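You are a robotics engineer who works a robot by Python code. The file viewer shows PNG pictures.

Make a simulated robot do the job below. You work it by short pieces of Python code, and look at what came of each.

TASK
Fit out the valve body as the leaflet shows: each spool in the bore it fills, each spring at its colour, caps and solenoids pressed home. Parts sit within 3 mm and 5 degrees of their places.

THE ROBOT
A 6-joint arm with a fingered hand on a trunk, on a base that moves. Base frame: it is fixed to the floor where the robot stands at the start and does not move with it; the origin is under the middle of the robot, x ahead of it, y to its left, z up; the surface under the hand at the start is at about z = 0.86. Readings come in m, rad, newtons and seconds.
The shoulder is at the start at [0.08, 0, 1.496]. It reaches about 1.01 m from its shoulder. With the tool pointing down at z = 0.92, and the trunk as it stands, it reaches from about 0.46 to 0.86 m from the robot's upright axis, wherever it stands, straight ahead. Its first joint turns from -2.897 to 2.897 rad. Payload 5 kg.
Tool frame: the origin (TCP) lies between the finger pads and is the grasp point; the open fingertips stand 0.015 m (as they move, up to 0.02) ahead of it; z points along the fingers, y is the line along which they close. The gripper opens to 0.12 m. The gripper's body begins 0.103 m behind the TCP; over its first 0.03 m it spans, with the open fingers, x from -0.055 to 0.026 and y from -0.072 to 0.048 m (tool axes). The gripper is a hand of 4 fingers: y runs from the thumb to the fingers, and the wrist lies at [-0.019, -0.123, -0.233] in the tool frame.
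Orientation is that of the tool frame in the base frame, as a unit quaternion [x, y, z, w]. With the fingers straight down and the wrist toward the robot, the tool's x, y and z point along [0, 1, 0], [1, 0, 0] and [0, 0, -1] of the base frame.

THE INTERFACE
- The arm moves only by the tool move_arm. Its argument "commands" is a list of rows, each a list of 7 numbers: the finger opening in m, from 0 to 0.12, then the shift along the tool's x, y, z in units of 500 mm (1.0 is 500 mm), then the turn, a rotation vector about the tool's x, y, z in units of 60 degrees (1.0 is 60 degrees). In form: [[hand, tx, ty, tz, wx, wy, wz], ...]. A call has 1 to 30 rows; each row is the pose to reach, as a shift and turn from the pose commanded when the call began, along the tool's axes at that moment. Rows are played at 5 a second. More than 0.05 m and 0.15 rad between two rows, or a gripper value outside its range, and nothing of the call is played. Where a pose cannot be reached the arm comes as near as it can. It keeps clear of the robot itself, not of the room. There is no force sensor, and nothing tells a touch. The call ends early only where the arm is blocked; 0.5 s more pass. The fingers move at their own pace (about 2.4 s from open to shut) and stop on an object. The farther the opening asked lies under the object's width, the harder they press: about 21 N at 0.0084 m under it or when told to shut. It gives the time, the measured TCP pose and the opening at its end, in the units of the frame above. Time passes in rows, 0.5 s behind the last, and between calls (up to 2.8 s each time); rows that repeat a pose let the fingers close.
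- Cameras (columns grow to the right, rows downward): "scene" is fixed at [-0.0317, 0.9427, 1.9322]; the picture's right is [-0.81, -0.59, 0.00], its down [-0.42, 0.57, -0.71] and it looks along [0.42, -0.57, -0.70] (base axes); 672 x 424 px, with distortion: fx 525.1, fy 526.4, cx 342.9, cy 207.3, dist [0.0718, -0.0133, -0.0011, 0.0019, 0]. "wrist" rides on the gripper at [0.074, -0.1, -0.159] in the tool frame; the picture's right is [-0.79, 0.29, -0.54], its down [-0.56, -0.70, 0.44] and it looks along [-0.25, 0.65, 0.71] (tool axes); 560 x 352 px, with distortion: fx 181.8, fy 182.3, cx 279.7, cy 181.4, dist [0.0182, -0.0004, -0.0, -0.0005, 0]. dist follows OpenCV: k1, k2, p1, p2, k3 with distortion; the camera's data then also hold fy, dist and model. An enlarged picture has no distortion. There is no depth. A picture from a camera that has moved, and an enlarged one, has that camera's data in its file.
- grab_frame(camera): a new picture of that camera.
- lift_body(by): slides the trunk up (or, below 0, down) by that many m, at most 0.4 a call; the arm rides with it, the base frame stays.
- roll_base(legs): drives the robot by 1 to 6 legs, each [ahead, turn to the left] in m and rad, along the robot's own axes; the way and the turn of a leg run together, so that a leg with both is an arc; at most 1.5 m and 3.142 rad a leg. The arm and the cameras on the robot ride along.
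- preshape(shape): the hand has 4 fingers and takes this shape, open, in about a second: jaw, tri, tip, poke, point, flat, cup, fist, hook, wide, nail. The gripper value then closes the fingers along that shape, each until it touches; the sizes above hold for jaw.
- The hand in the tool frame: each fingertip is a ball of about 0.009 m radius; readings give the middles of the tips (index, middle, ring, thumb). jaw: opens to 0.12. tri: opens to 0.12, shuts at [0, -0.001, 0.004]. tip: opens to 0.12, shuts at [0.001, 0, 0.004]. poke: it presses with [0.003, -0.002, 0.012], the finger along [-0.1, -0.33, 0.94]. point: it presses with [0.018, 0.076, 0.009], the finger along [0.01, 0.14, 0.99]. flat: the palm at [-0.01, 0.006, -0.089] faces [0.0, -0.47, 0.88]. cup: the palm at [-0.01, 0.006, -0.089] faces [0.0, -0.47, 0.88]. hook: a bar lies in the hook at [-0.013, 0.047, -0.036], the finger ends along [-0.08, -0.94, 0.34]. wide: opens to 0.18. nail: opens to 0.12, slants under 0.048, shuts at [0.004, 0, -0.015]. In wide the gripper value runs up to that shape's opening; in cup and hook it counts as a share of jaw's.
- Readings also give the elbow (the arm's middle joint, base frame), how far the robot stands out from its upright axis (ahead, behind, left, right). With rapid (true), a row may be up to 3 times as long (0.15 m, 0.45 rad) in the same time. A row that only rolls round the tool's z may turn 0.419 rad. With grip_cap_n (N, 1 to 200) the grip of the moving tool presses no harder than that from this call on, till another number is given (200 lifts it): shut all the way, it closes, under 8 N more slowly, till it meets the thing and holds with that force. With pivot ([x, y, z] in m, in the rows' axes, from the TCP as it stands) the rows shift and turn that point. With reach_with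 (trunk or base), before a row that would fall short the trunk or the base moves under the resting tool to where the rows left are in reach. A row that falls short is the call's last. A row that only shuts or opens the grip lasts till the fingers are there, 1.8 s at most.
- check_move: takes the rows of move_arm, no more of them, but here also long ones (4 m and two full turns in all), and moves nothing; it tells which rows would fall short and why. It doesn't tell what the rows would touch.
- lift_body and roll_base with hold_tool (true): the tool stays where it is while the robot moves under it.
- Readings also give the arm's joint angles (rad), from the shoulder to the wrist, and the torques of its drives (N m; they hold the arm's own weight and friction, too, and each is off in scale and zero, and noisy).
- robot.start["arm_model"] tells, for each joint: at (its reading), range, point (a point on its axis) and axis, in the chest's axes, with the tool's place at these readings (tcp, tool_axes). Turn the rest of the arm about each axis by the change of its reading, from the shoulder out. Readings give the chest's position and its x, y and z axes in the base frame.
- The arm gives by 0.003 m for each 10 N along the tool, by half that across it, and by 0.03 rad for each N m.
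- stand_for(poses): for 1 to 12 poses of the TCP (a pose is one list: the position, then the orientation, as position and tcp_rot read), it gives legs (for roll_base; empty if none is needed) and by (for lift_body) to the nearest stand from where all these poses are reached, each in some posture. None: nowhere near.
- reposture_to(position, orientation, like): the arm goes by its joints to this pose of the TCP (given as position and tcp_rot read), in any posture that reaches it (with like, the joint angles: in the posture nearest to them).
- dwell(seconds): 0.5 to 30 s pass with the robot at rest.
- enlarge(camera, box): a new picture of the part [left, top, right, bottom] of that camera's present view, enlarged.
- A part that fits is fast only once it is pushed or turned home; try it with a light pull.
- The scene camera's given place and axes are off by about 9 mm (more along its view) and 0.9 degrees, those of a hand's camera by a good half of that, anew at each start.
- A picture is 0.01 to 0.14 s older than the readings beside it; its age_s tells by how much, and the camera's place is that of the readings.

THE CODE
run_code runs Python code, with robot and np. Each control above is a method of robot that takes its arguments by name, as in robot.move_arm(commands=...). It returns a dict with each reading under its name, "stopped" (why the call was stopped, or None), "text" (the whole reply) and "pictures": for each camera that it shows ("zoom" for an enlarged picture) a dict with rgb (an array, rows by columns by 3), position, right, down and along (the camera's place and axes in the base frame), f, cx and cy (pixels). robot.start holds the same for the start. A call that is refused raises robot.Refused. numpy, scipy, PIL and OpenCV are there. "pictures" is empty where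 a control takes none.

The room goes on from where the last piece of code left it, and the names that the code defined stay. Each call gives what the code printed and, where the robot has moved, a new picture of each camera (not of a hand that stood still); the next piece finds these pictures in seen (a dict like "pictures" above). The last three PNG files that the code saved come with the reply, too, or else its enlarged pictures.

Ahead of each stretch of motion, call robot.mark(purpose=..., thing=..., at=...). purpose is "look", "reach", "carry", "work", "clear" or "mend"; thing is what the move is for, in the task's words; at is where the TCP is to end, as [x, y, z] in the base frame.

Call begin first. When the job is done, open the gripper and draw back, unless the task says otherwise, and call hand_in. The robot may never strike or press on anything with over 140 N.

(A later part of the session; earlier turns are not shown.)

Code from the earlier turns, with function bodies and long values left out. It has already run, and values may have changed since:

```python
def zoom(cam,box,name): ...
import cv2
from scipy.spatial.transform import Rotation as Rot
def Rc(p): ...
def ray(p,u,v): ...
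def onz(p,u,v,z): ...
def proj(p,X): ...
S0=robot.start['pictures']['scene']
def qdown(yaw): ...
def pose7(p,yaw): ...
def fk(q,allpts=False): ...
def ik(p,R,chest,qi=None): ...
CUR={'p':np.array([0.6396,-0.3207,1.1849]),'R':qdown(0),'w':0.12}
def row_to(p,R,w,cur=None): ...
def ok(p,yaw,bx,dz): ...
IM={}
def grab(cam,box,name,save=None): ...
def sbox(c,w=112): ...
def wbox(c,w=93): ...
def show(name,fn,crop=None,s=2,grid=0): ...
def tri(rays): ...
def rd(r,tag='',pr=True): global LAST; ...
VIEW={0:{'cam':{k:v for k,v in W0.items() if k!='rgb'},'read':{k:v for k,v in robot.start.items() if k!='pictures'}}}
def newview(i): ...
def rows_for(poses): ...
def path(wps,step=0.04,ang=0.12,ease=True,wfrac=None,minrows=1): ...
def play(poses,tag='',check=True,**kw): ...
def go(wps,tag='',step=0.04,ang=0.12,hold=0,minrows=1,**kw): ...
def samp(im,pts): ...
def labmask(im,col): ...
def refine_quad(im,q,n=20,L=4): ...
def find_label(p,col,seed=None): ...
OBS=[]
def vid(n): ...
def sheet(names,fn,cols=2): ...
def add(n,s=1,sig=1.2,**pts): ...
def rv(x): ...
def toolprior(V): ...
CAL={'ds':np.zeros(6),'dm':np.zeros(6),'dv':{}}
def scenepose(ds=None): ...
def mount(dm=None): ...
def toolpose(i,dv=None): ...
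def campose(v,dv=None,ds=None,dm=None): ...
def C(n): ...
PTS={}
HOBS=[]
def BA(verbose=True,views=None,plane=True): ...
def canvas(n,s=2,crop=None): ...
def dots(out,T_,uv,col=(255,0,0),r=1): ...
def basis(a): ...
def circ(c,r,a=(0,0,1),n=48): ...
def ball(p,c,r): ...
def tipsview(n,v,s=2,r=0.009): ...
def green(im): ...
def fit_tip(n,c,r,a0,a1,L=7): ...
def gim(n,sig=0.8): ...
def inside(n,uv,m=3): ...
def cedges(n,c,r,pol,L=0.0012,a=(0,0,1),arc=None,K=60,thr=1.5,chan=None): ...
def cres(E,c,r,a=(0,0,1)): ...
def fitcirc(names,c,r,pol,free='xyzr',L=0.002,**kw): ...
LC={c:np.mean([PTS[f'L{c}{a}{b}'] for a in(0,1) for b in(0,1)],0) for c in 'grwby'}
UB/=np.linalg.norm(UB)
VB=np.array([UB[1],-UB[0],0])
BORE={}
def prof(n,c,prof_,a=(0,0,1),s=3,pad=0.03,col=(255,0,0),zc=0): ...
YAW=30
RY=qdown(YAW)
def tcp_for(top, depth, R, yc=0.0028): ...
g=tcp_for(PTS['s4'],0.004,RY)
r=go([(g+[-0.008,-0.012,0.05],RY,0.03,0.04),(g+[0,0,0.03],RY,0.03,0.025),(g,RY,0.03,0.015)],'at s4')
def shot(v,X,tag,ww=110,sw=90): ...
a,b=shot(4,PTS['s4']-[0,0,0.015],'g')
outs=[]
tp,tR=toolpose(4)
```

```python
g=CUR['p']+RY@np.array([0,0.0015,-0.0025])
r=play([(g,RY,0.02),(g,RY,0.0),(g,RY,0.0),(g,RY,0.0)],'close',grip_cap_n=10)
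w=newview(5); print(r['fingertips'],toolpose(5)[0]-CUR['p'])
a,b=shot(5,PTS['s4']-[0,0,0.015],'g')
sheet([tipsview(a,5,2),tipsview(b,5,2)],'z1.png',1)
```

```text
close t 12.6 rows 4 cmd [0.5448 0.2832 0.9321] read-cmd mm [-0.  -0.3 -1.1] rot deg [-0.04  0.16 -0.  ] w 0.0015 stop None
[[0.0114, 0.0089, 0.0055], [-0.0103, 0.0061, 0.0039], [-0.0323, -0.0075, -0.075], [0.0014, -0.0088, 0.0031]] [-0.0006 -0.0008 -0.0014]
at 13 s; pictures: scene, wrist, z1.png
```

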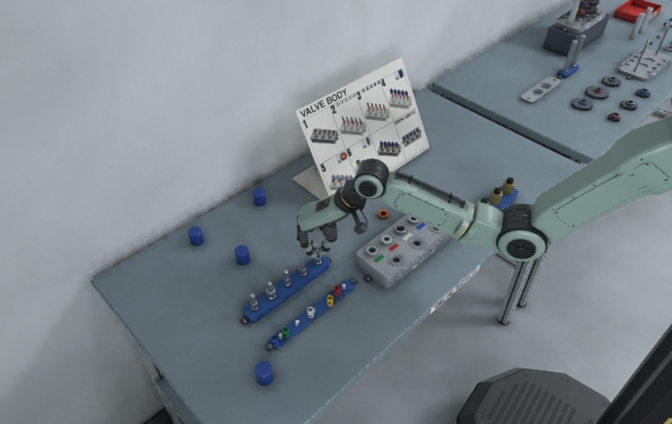

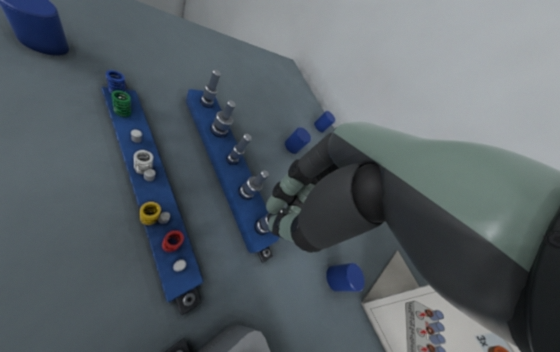

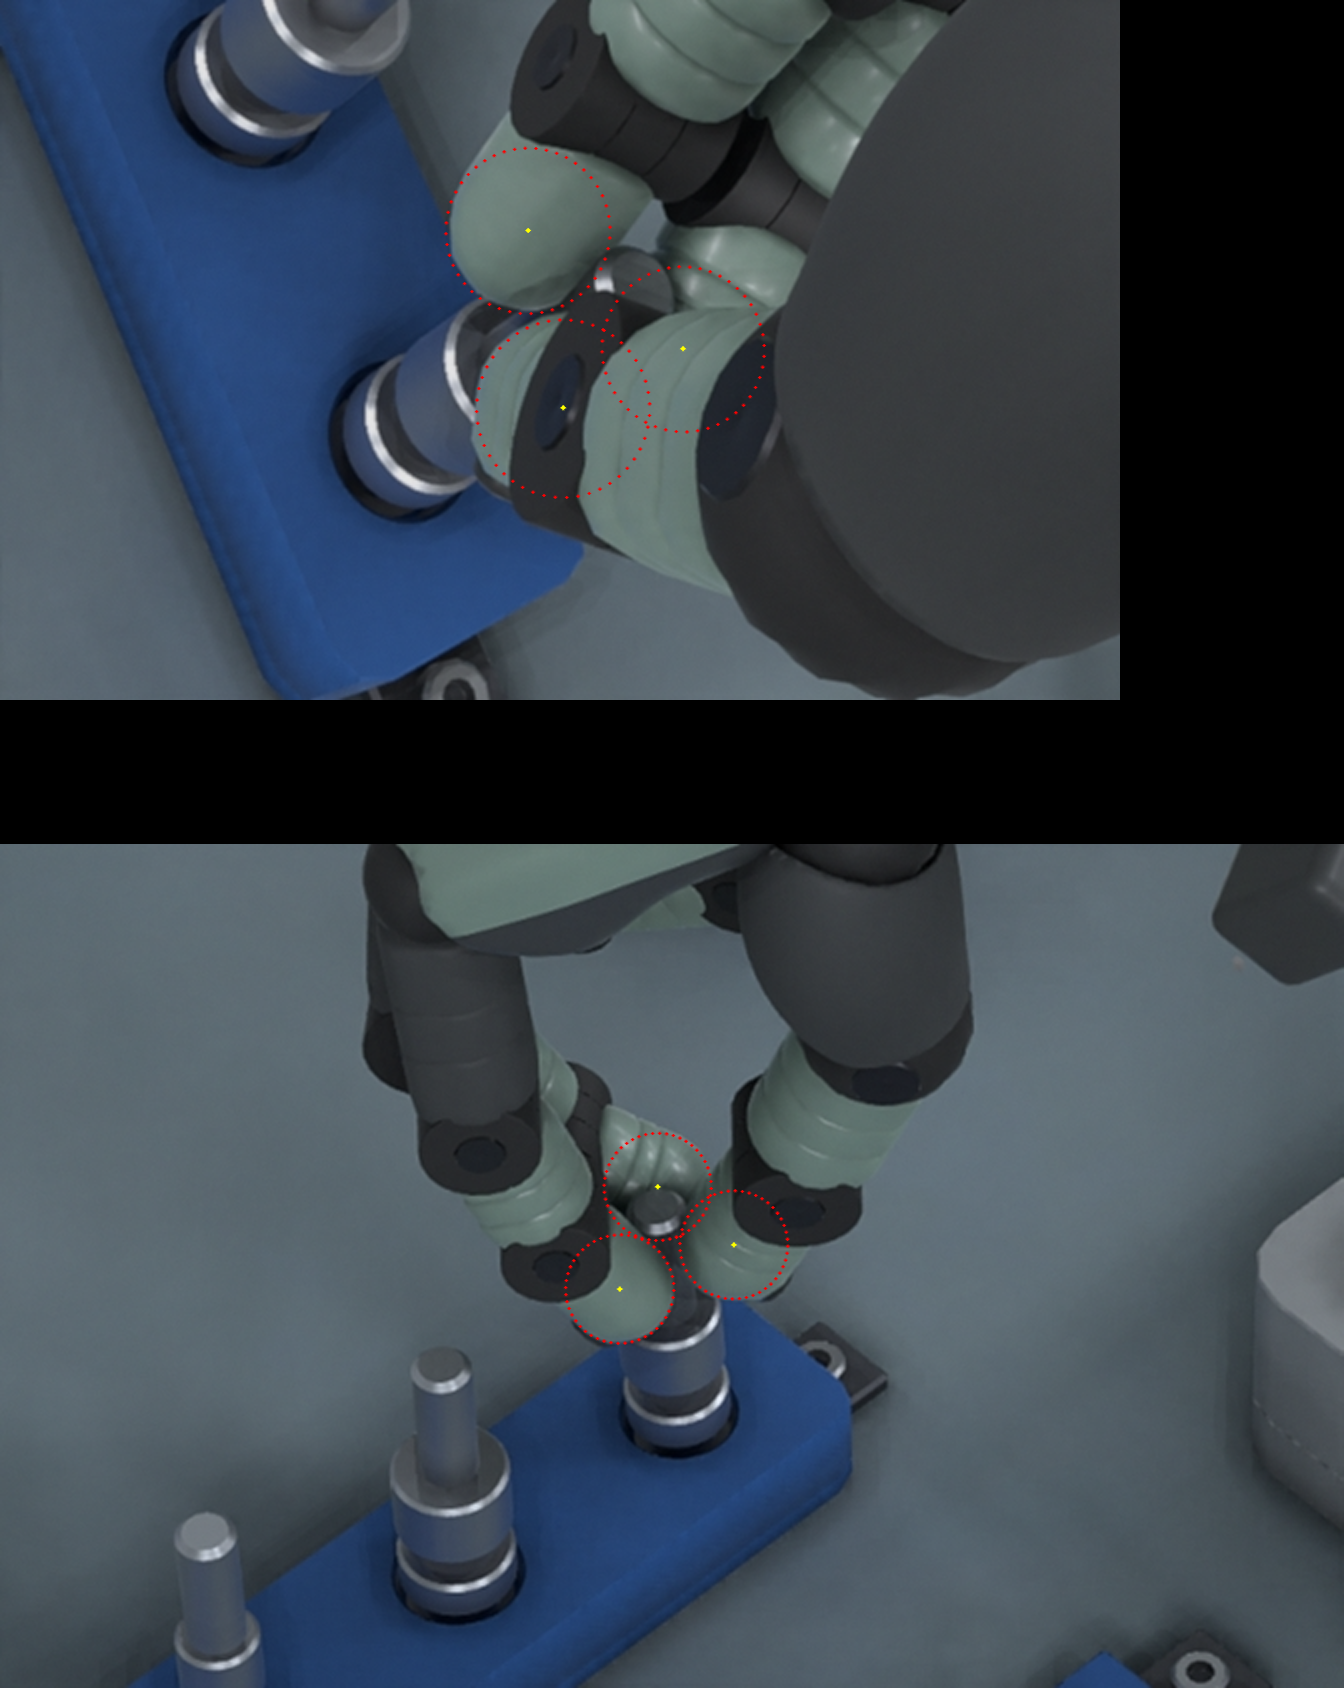

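```python
BZ=0.9185
B={c:np.r_[BORE[c][:2],BZ] for c in BORE}
h=tcp_for(B['g']+[0,0,0.086],0.003,RY,0.0047)
robot.mark(purpose='carry',thing='18 mm spool to the green bore',at=(h-[0,0,0.06]).tolist())
p0=CUR['p'].copy()
r=go([(p0+[0,0,0.035],RY,0,0.015),(p0+[-0.015,-0.015,0.07],RY,0,0.025),(h+[0.02,0.02,0.006],RY,0,0.035),(h,RY,0,0.02)],'hover g')
w=newview(6); print(r['fingertips'],toolpose(6)[0]-CUR['p'])
a,b=shot(6,B['g']+[0,0,0.035],'h',100,90)
sheet([tipsview(a,6,2),tipsview(b,6,2)],'z1.png',1)
```

```text
hover g t 15.0 rows 10 cmd [0.4401 0.1883 1.0015] read-cmd mm [-0.9  0.1  0.8] rot deg [-0.11 -0.2  -0.16] w 0.0 stop None
[[0.0113, 0.0061, 0.0034], [-0.0118, 0.0031, 0.0012], [-0.0324, -0.005, -0.078], [0.0018, -0.0033, 0.0011]] [-0.0005 -0.0004  0.0007]
at 15 s; pictures: scene, wrist, z1.png
```

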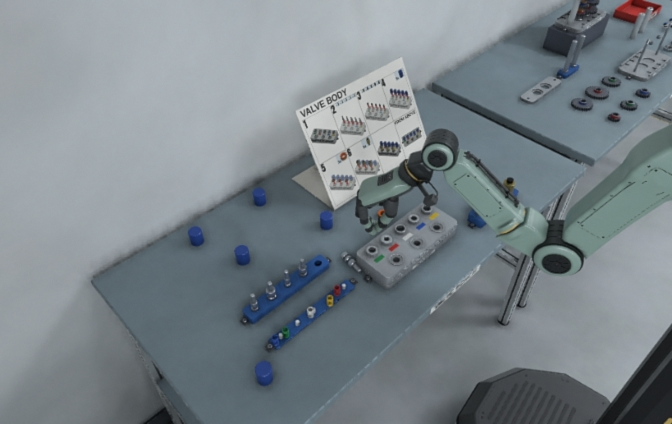

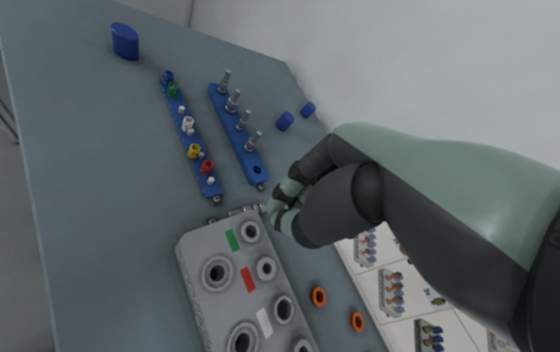

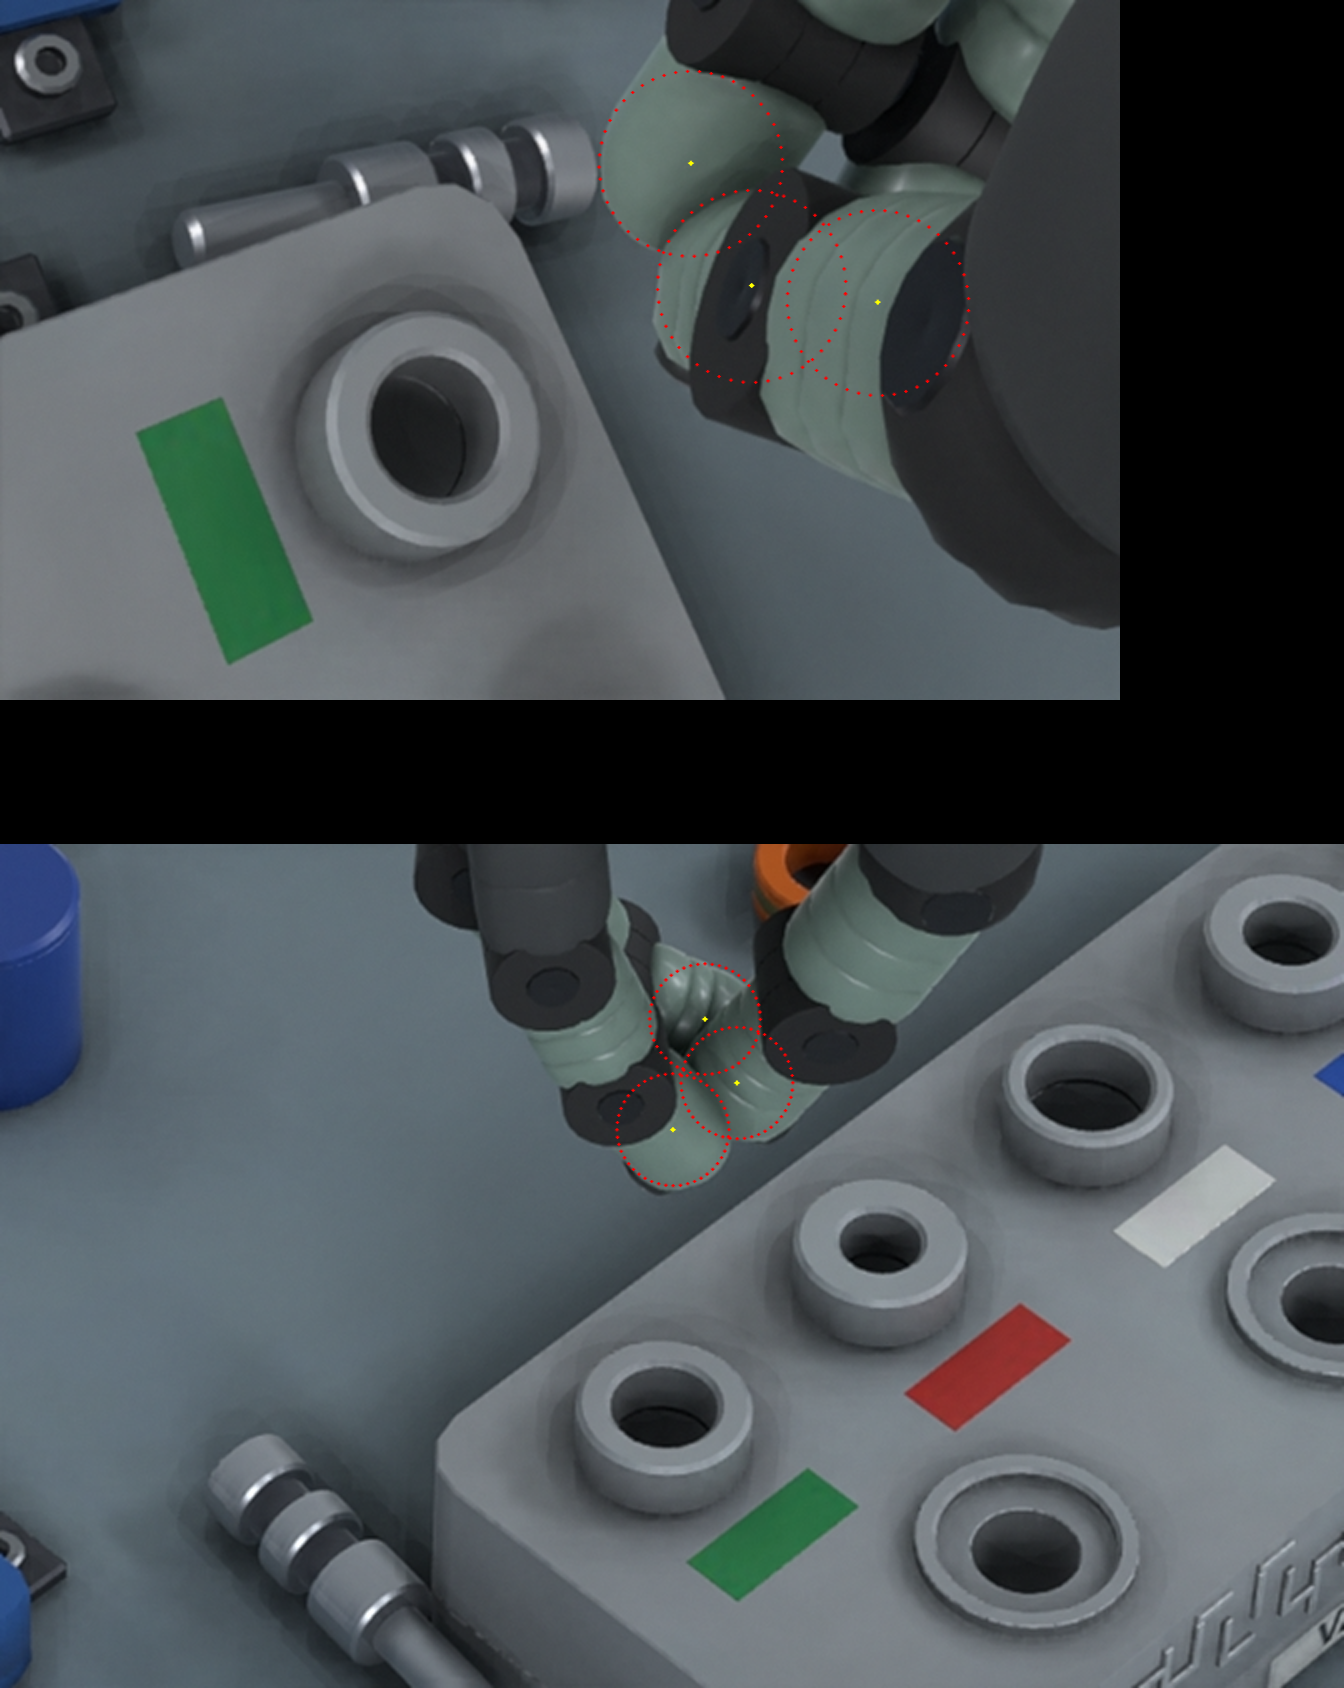

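```python
grab('scene',sbox((354,265),60),'s6_fall'); grab('wrist',wbox((238,205),70),'w6_fall')
grab('wrist',wbox((232,262),125),'w6_a'); grab('wrist',wbox((258,315),125),'w6_b'); grab('wrist',wbox((215,170),130),'w6_c')
def auto_labels(n):
    p=C(n); k=0
    for col in 'grwby':
        c=np.mean([PTS[f'L{col}{a}{b}'] for a in(0,1) for b in(0,1)],0); uv=proj(p,c)
        if not inside(n,uv,10): continue
        f=find_label(p,col,uv)
        if f is None: continue
        if len(f)<4 or max(np.linalg.norm(onz(p,*uv_,0.9068)-PTS[kk]) for kk,uv_ in f.items())>0.004: continue
        for kk,uv_ in f.items(): OBS.append((n,vid(n),kk,uv_[0],uv_[1],1.0 if col=='w' else 0.5)); k+=1
    return k
print(auto_labels('w6_a'),auto_labels('w6_b'),auto_labels('w6_h'))
show('s6_fall','z1.png'); show('w6_fall','z2.png'); show('w6_c','z3.png')
```

```text
8 4 4
at 15 s; pictures: z1.png, z2.png, z3.png
```

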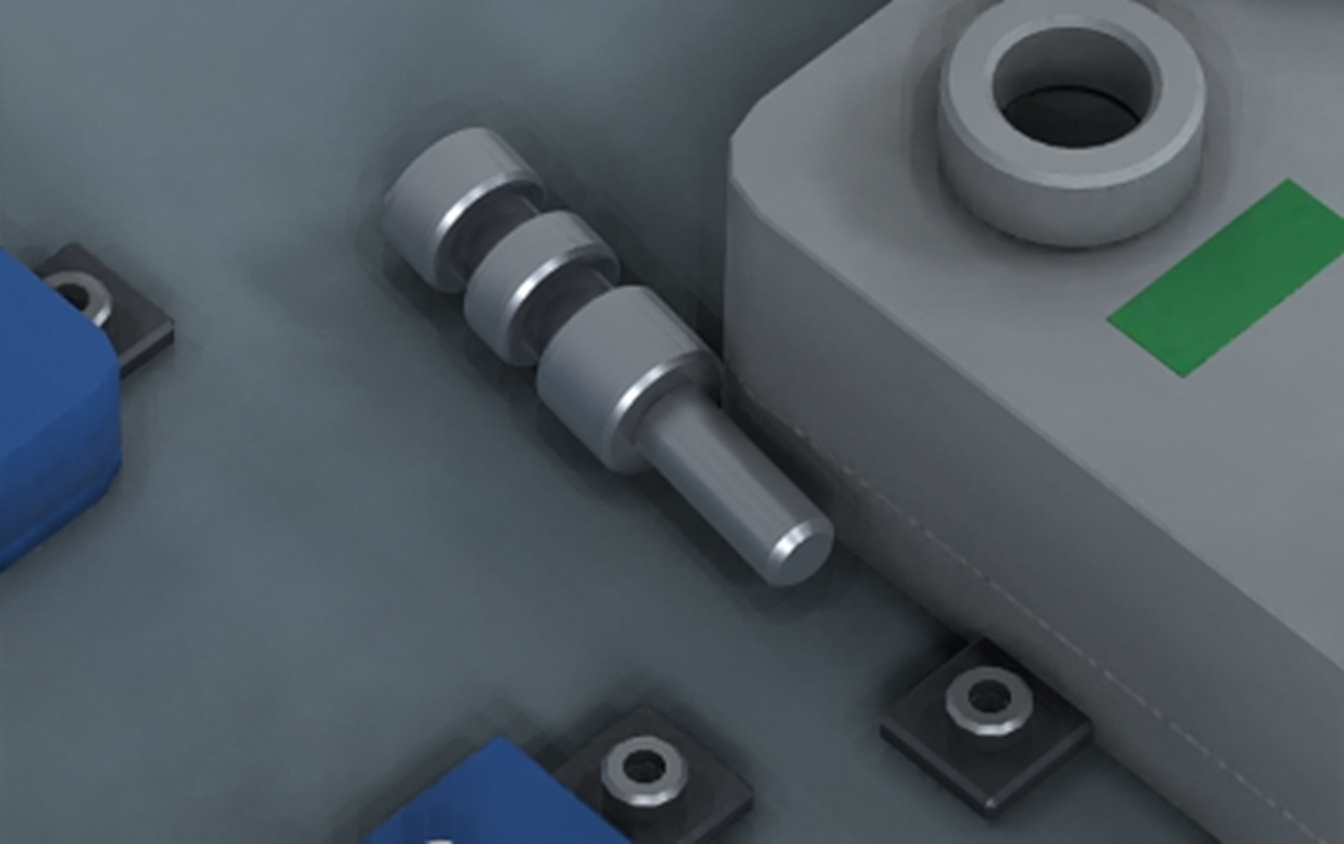

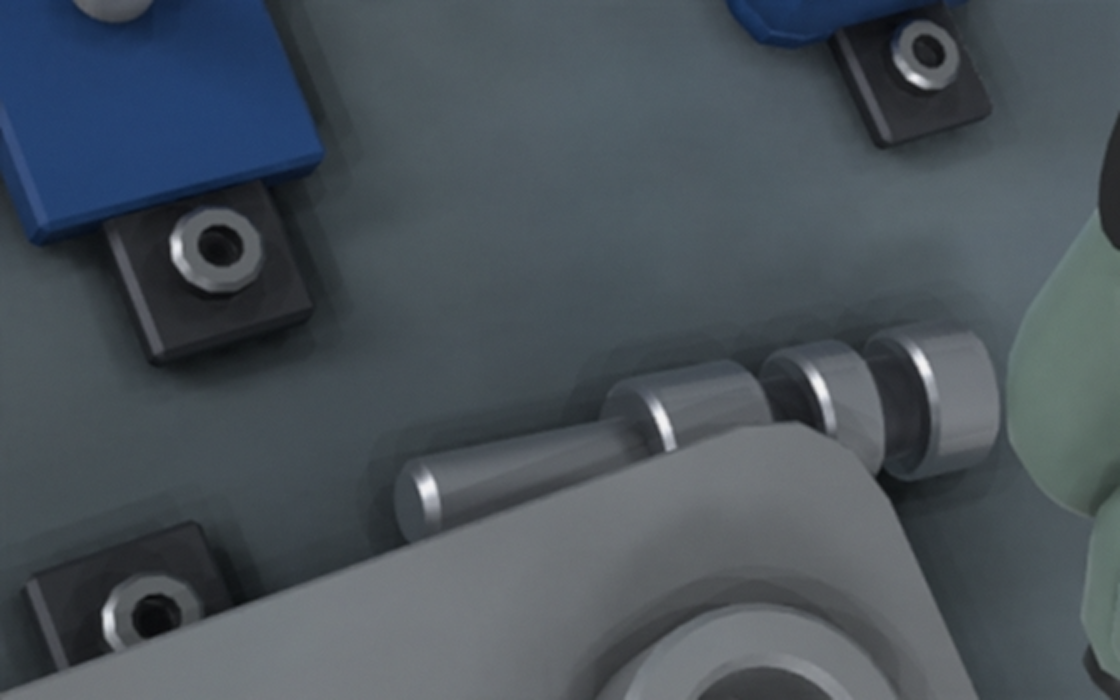

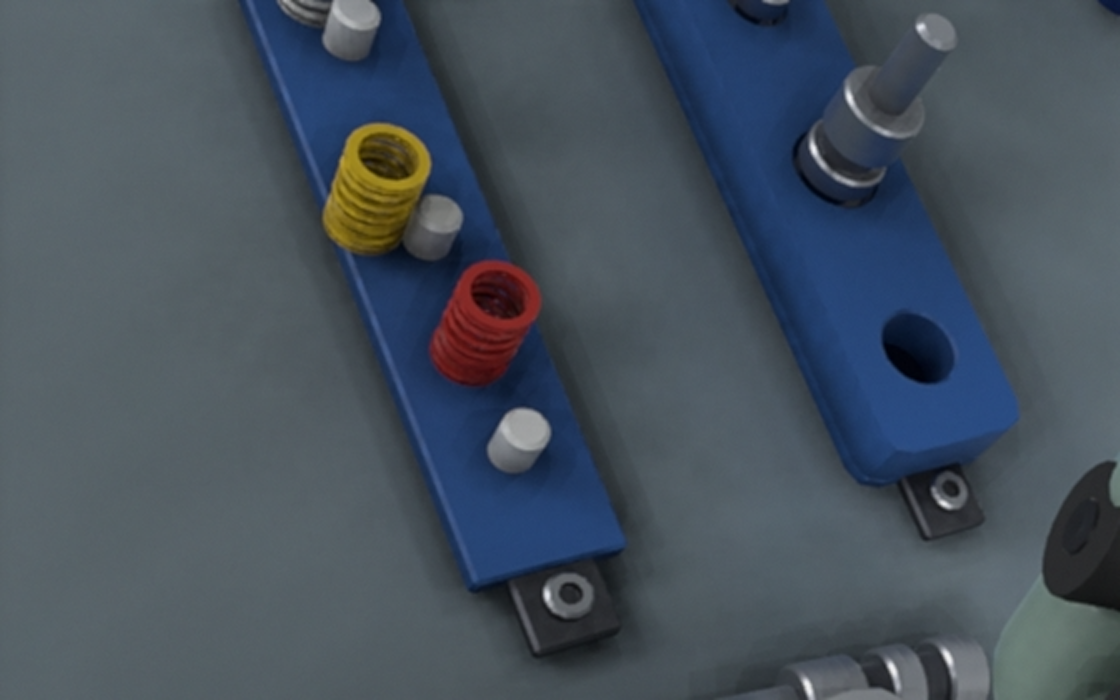

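```python
add('w6_c',2,0.7,sprY=(387,157),sprR=(500,296),P4=(526,429),s3=(936,33),scrA=(569,594)); add('w6_fall',2,scrA=(219,246)); add('s6_fall',2,scrA=(645,766))
BA(verbose=False); print(CAL['dv'][6]*1000, CAL['dm'],CAL['ds'])
tp,tR=toolpose(6); print('tool-cmd',(tp-CUR['p'])*1000)
top=tri([ray(C('s6_fall'),804/2,559/2),ray(C('w6_fall'),411/2,506/2)]); print(top)
def sil_pts(p,top,a,segs,K=8):
    """silhouette points of coaxial cylinders; a points from top to bottom; segs (s0,s1,r)"""
    P=[];N=[];Rr=[]
    v=p['position']-top; vp=v-(v@a)*a; d=np.linalg.norm(vp); e=vp/d; n=np.cross(a,e)
    for s0,s1,r in segs:
        for sg in(-1,1):
            nn=e*r/d+sg*n*np.sqrt(1-(r/d)**2)
            for s in np.linspace(s0,s1,K): P.append(top+a*s+nn*r); N.append(nn); Rr.append(r)
    return np.array(P),np.array(N),np.array(Rr)
def draw_rev(n,top,a,segs,s=2,crop=None,col=(255,0,0)):
    out,T_=canvas(n,s,crop); p=C(n)
    for s0,s1,r in segs:
        for q in (s0,s1): dots(out,T_,proj(p,circ(top+a*q,r,a,44)),col,0.8)
    return out
ftop=top[0].copy(); ftop[2]=0.8694
bot=onz(C('s6_fall'),450/2,190/2,0.8694); fa=(bot-ftop); print(bot,np.linalg.norm(fa)); fa/=np.linalg.norm(fa); print(fa)
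SEG=lambda r:[(0.001,0.026,0.0047),(0.027,0.039,r),(0.046,0.052,r),(0.059,0.068,r)]
sheet([draw_rev('s6_fall',ftop,fa,SEG(0.0088)),draw_rev('w6_fall',ftop,fa,SEG(0.0088))],'z1.png',1)
```

```text
[-0.7296  0.2676  0.0742  0.0022  0.0058  0.9894] [-0.0009 -0.0021  0.0032 -0.0026 -0.0002 -0.0056] [ 0.004  -0.0151 -0.0083  0.0057 -0.0157 -0.0172]
tool-cmd [-1.1975 -0.1126  0.7615]
(array([0.4507, 0.2314, 0.8694]), [np.float64(0.00033529468473938084), np.float64(0.000335294684739428)])
[0.5157 0.2125 0.8694] 0.06768007791503088
[ 0.9599 -0.2803  0.    ]
at 15 s; pictures: z1.png
```

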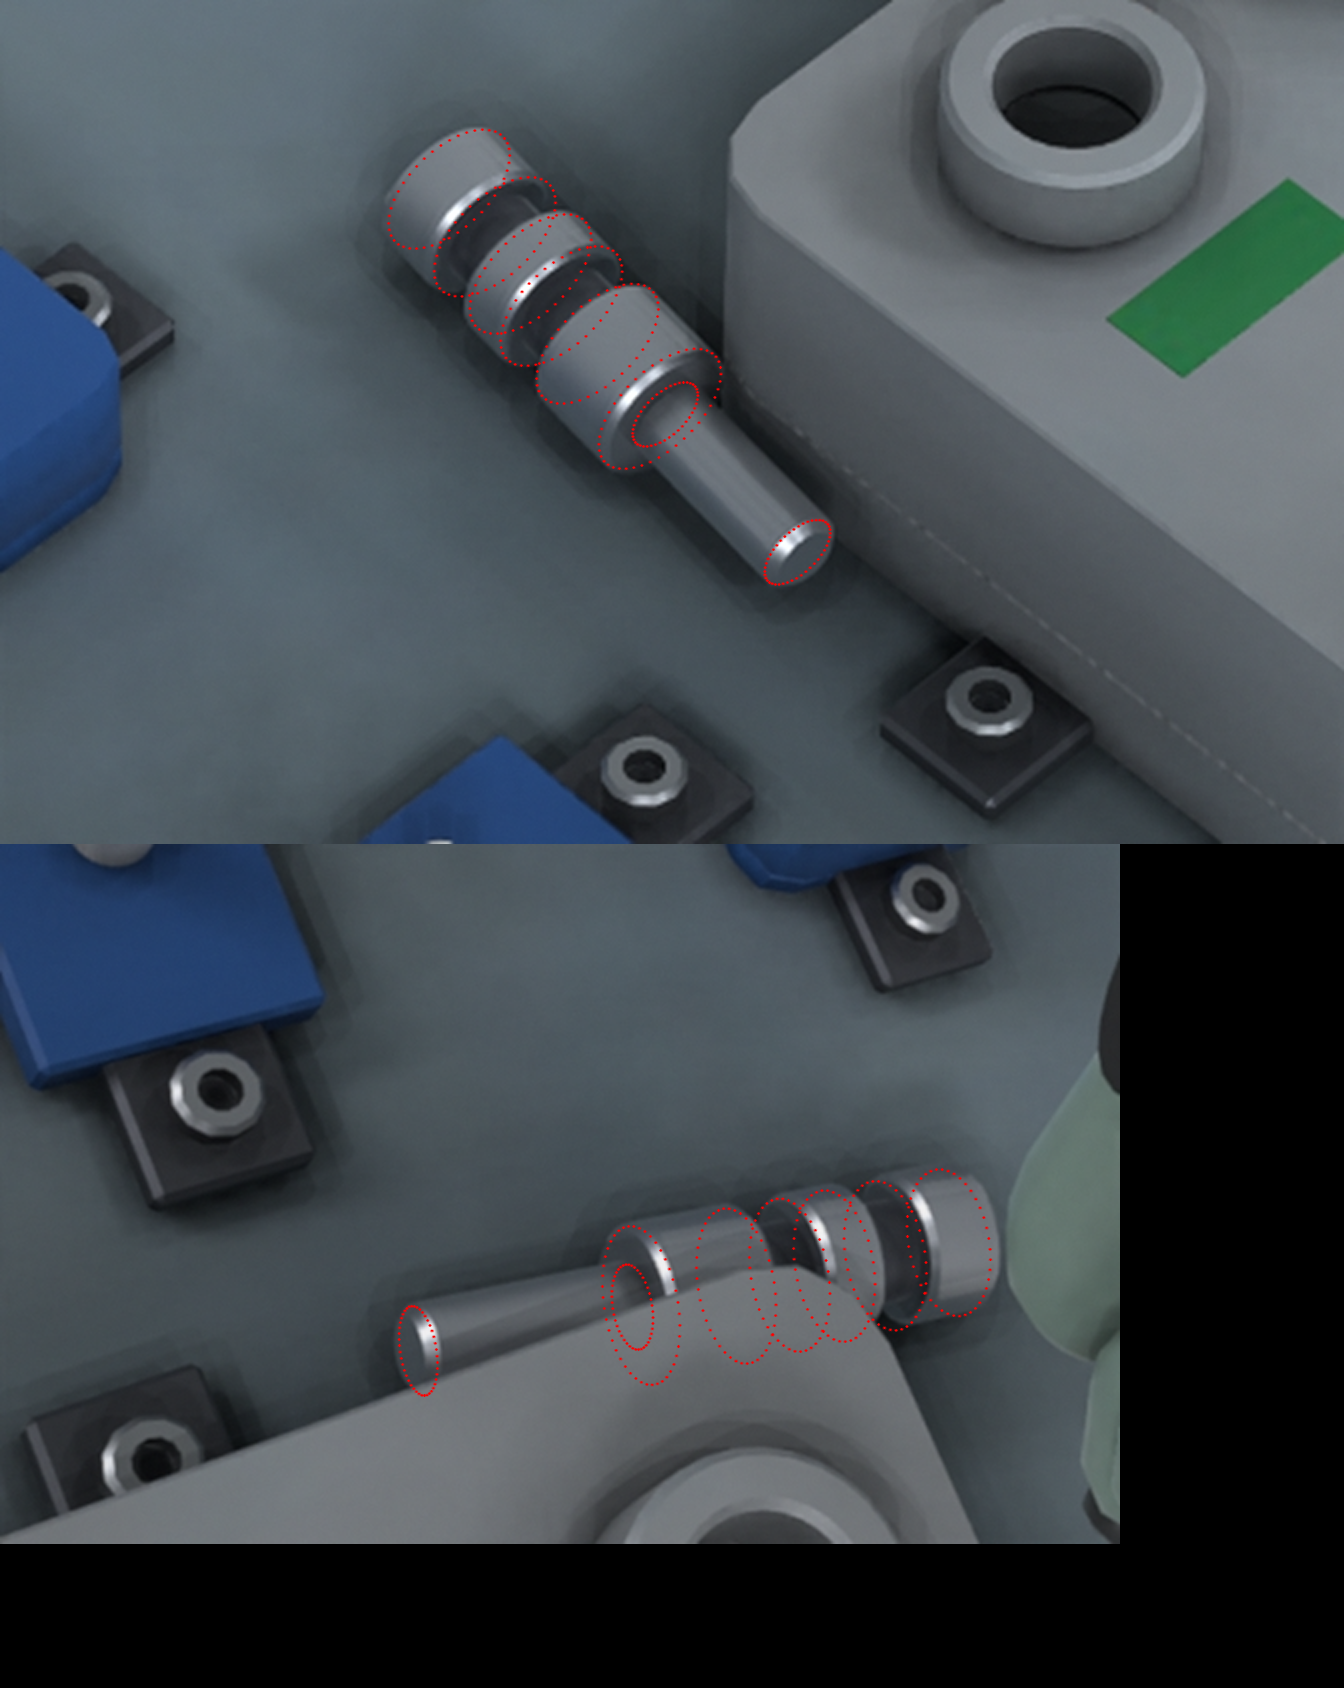

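```python
def ortho(n,z,x0,x1,y0,y1,res=0.0002):
    ys=np.arange(y1,y0,-res); xs=np.arange(x1,x0,-res); Y,X=np.meshgrid(ys,xs)
    uv=proj(C(n),np.c_[X.ravel(),Y.ravel(),np.full(X.size,z)]).reshape(*X.shape,2).astype(np.float32)
    return cv2.remap(IM[n]['rgb'],uv[...,0],uv[...,1],cv2.INTER_LINEAR)
O=LC['w'].copy()
def uv_(X): return np.array([(X-O)@UB,(X-O)@VB]).round(4)
for px in [(730,160),(760,215),(1344,665),(755,103),(890,0)]:
    X=onz(C('s6_fall'),px[0]/2,px[1]/2,0.9066); print(px,X,uv_(X))
for px in [(640,692),(1344,150)]:
    X=onz(C('s_bodyL'),px[0]/2,px[1]/2,0.9066); print(px,X,uv_(X))
print('spool',uv_(ftop),uv_(ftop+fa*0.033),uv_(ftop+fa*0.07))
print('rack hole',tri([ray(C('w6_c'),918/2,347/2),(PTS['s4'],np.array([0,0,1.]))]))
for px in [(1018,420),(875,455)]:
    X=onz(C('w6_c'),px[0]/2,px[1]/2,0.882); print('rack corner',X,uv_(X))
for px in [(622,545),(470,585)]:
    X=onz(C('w6_c'),px[0]/2,px[1]/2,0.868); print('strip corner',X,uv_(X))
print('screw',uv_(onz(C('w6_c'),949/2,489/2,0.8677)),uv_(PTS['scrA']))
sheet(['s_capA','s_capC','s_capD','w3_caps','w3_capD','w2_capC','w2_caps','w4_caps'],'z1.png')
```

```text
(730, 160) [0.474  0.2148 0.9066] [0.1362 0.052 ]
(760, 215) [0.4665 0.2193 0.9066] [0.1395 0.0439]
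(1344, 665) [0.3782 0.2321 0.9066] [ 0.1392 -0.0454]
(755, 103) [0.4768 0.2062 0.9066] [0.1281 0.056 ]
(890, 0) [0.4738 0.1842 0.9066] [0.1059 0.0562]
(640, 692) [0.3691 0.2316 0.9066] [ 0.1374 -0.0543]
(1344, 150) [0.3304 0.0128 0.9066] [-0.0847 -0.0604]
spool [0.1492 0.0265] [0.1447 0.0591] [0.1397 0.0958]
rack hole (array([0.5463, 0.2833, 0.8807]), [np.float64(4.761361407504773e-05), np.float64(4.76136140748561e-05)])
rack corner [0.5596 0.2571 0.882 ] [0.1906 0.1304]
rack corner [0.5183 0.2633 0.882 ] [0.1906 0.0886]
strip corner [0.4627 0.2704 0.868 ] [0.1896 0.0326]
strip corner [0.4318 0.2749 0.868 ] [0.1894 0.0014]
screw [0.1827 0.1139] [0.1825 0.0185]
at 15 s; pictures: z1.png
```

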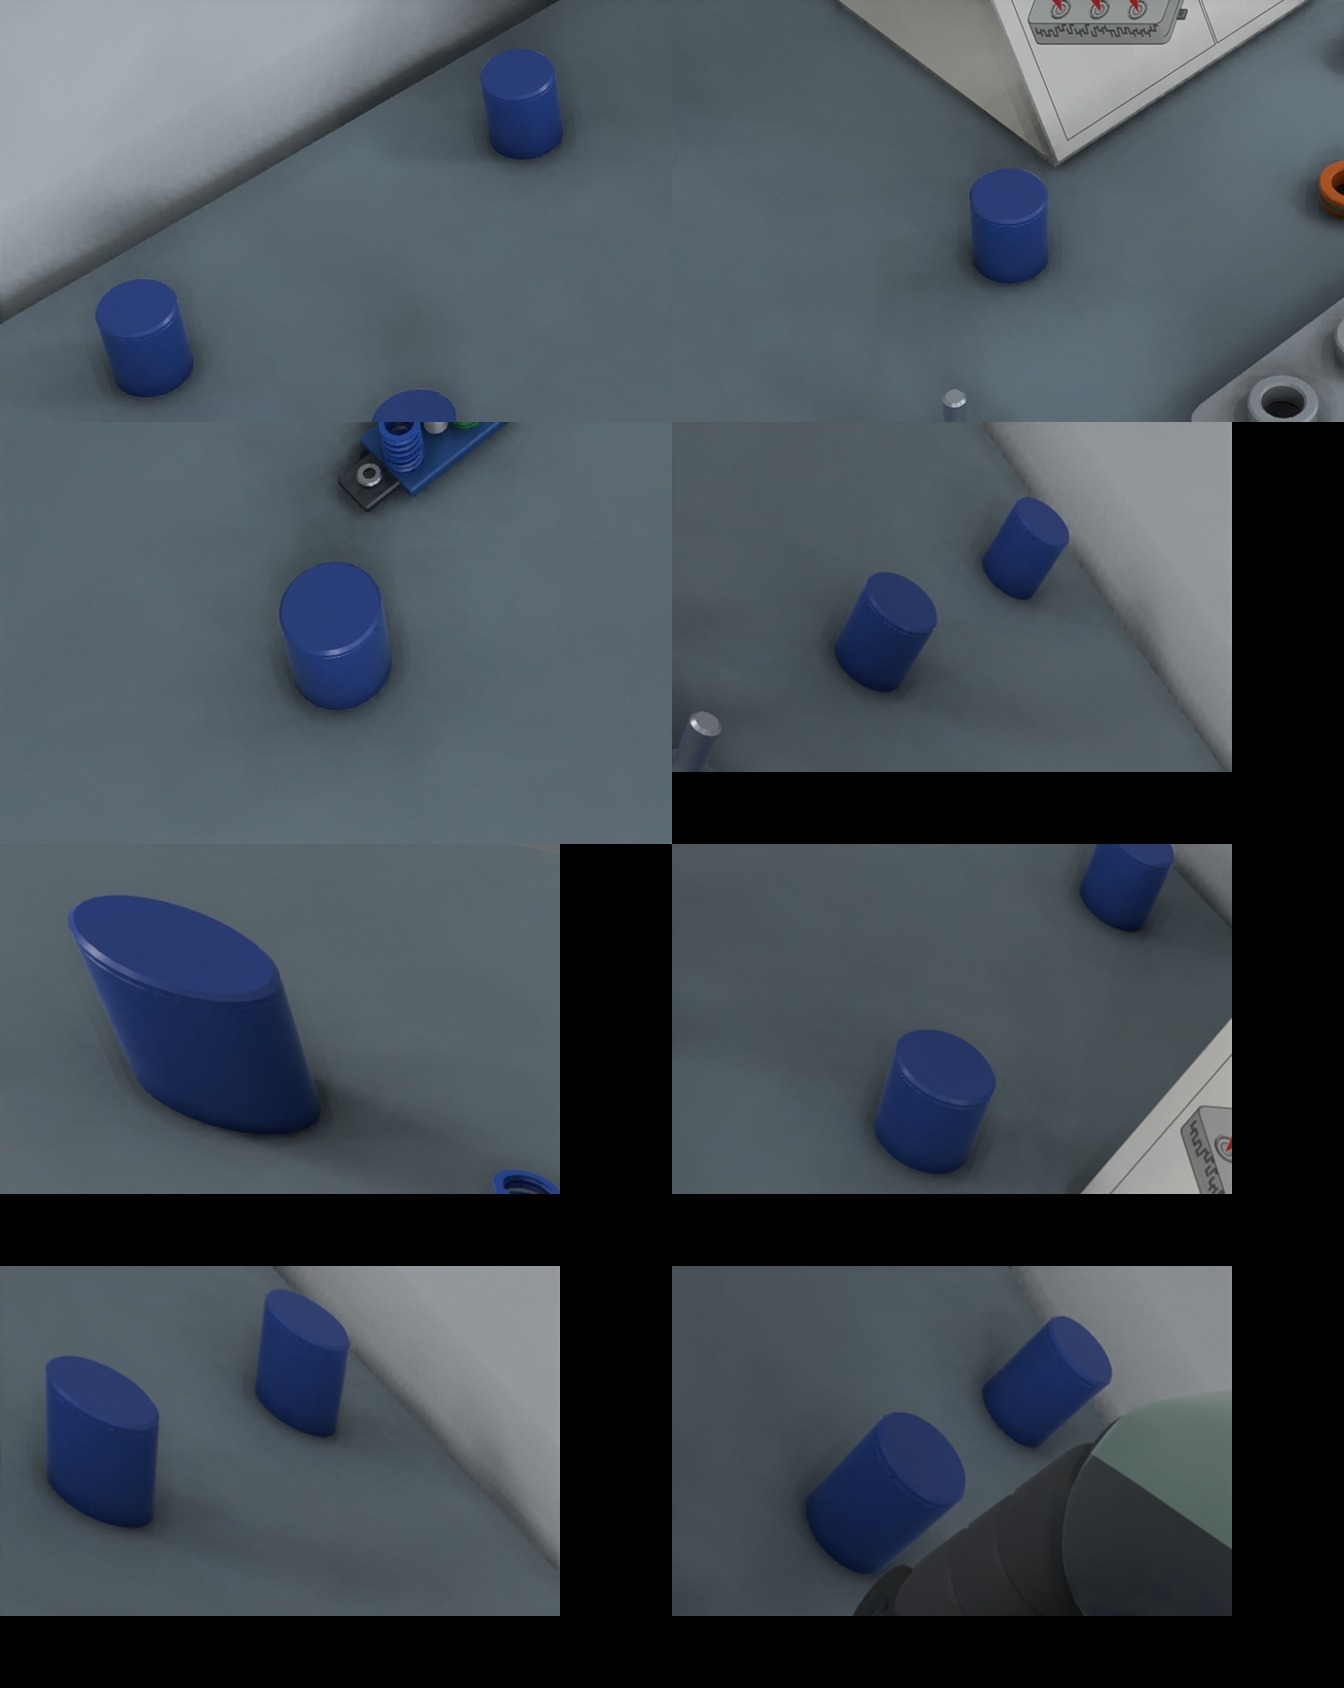

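```python
CAP={}
CAP['A']=tri([ray(C('s_capA'),518,73),ray(C('w2_caps'),306,1318-1266)])[0]
CAP['B']=tri([ray(C('s_capA'),137,306),ray(C('w3_caps'),1042-672,521-422),ray(C('w4_caps'),1079-672,1351-1266)])[0]
CAP['E']=tri([ray(C('s_capB'),804/2,421/2),ray(C('w3_caps'),902-672,601-422),ray(C('w4_caps'),921-672,1460-1266)])[0]
CAP['C']=tri([ray(C('s_capC'),1009-672,194),ray(C('w2_capC'),945-672,1066-844),ray(C('w4_capC'),916-560,525-350)])[0]
CAP['D']=tri([ray(C('s_capD'),330,607-422),ray(C('w3_capD'),173,945-844)])[0]
for k in CAP: print(k,CAP[k],uv_(CAP[k]))
outs=[prof(n,CAP[k],[(0,0.0165),(-0.0015,0.018),(0.8605-CAP[k][2],0.018)],s=2,pad=0.035,zc=-0.02) for n,k in(('s_capC','C'),('w4_capC','C'),('s_capD','D'),('w2_capC','C'))]
sheet(outs,'z1.png',2)
CH=np.array([-0.1414,-0.0015,1.4366])
def lean(yaw,deg): return qdown(yaw)@rv([0,np.radians(deg),0])
print(lean(0,40))
for nm,p,R in [('pick',[0.498,0.218,0.874],qdown(78))]+[(f'G{y}',[0.55,0.17,0.872],lean(y,-42)) for y in(-10,20,50,75)]+[(f'F{y}',[0.444,0.19,0.96],lean(y,48)) for y in(-10,20,50,75)]:
    q,e=ik(np.array(p),R,CH,LAST['joint angles']); print(nm,q.round(2),round(e,4),'elbow',(fk(q,True)[2][3]+CH).round(2),'wrist',(fk(q,True)[2][5]+CH).round(2))
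```

```text
A [0.7189 0.2901 1.0064] [0.2466 0.2831]
B [0.8627 0.41   0.9012] [0.3864 0.4078]
E [0.7183 0.3818 0.9006] [0.3372 0.269 ]
C [0.6232 0.1522 0.9015] [0.0962 0.2087]
D [0.4447 0.5867 0.9017] [ 0.4997 -0.0317]
[[ 0.      1.      0.    ]
 [ 0.766   0.      0.6428]
 [ 0.6428  0.     -0.766 ]]
pick [-0.17  0.47  0.    1.26  0.6  -1.48 -1.17] 0.0 elbow [0.15 0.04 1.09] wrist [0.49 0.09 1.11]
G-10 [-0.57  0.66  0.    0.79 -0.94 -1.42  0.63] 0.0 elbow [0.17 0.15 1.14] wrist [0.45 0.33 1.06]
G20 [-0.53  0.35  0.    1.3  -0.79 -1.11  0.09] 0.0 elbow [0.09 0.09 1.07] wrist [0.39 0.26 1.06]
G50 [-0.38  0.19  0.    1.54 -0.25 -0.82 -0.67] 0.0 elbow [0.04 0.04 1.04] wrist [0.36 0.17 1.06]
G75 [-0.2   0.18  0.    1.55  0.41 -0.87 -1.49] 0.0 elbow [0.05 0.02 1.04] wrist [0.38 0.09 1.06]
F-10 [-0.08 -0.05  0.    1.95  0.52 -1.02  0.49] 0.0 elbow [-0.04  0.    1.03] wrist [0.29 0.03 1.1 ]
F20 [ 0.06  0.2   0.    1.65  0.92 -1.41 -0.05] 0.0 elbow [ 0.06 -0.01  1.04] wrist [ 0.39 -0.03  1.1 ]
F50 [ 0.04  0.5   0.    1.2   1.02 -1.74 -0.45] 0.0 elbow [ 0.17 -0.01  1.1 ] wrist [ 0.51 -0.02  1.1 ]
F75 [-0.04  0.81  0.    0.63  0.91 -1.89 -0.88] 0.0 elbow [0.26 0.01 1.18] wrist [0.59 0.02 1.1 ]
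at 15 s; pictures: z1.png
```

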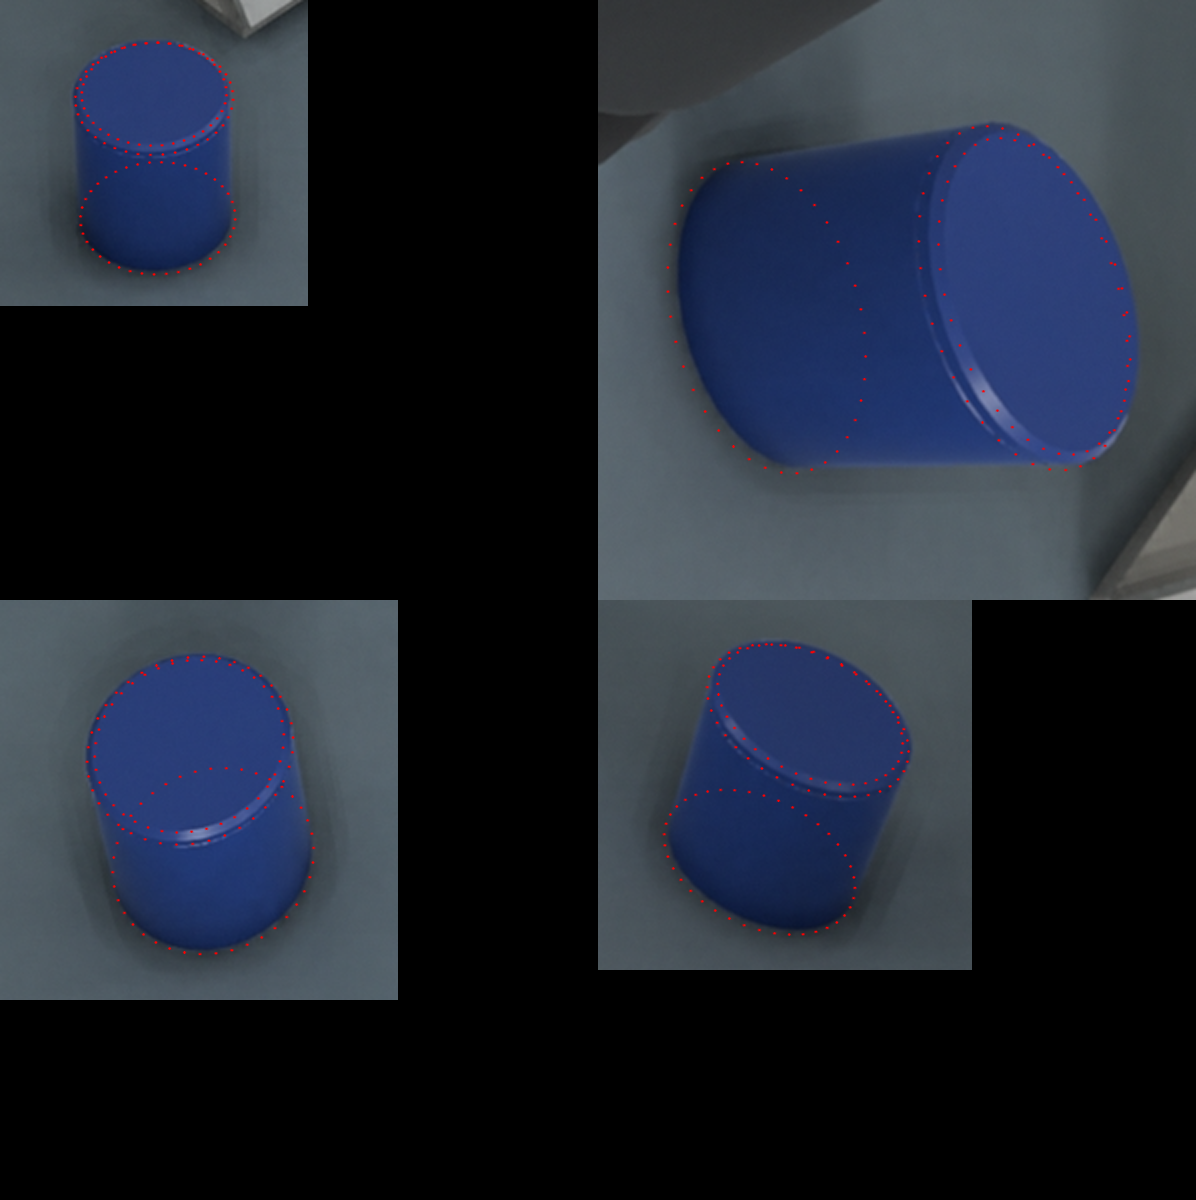

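```python
CAP['A']=onz(C('s_capA'),518,73,0.902); print(CAP['A'])
gp=ftop+fa*0.0495; gp[2]=0.8755
robot.mark(purpose='mend',thing='fallen 18 mm spool',at=gp.tolist())
r=rd(robot.preshape(shape='tip'),'tip'); print(r['fingertips']); CUR['w']=r['width']
R1=qdown(78)
r=go([(gp+[-0.015,-0.008,0.095],qdown(65),0.04,0.03),(gp+[0,0,0.05],R1,0.032,0.02)],'pre',hold=2)
w=newview(7); print(r['fingertips'],toolpose(7)[0]-CUR['p'])
a,b=shot(7,CUR['p']+[0,0,0.03],'h',170,125)
sheet([tipsview(a,7,2),tipsview(b,7,2)],'z1.png',1)
```

```text
[0.8345 0.1974 0.902 ]
tip t 15.9 p [0.4395, 0.1885, 1.0022] q [0.5, 0.866, -0.001, 0.0] w 0.1117 stop None base [-0.1416, 0.0025, 0.002] chest [-0.1414, -0.0014, 1.4366]
[[0.0018, 0.0675, 0.0047], [-0.0116, -0.0069, -0.0514], [-0.0336, -0.0083, -0.0679], [-0.0004, -0.0665, 0.0032]]
pre t 19.2 rows 11 cmd [0.4982 0.2175 0.9255] read-cmd mm [ 0.7 -0.3 -0.5] rot deg [ 0.    0.   -0.06] w 0.0292 stop None
[[0.0016, 0.0252, 0.0046], [-0.012, -0.0038, -0.0546], [-0.0339, -0.0087, -0.0652], [0.0, -0.027, 0.0039]] [ 0.0005 -0.001  -0.0007]
at 19 s; pictures: scene, wrist, z1.png
```

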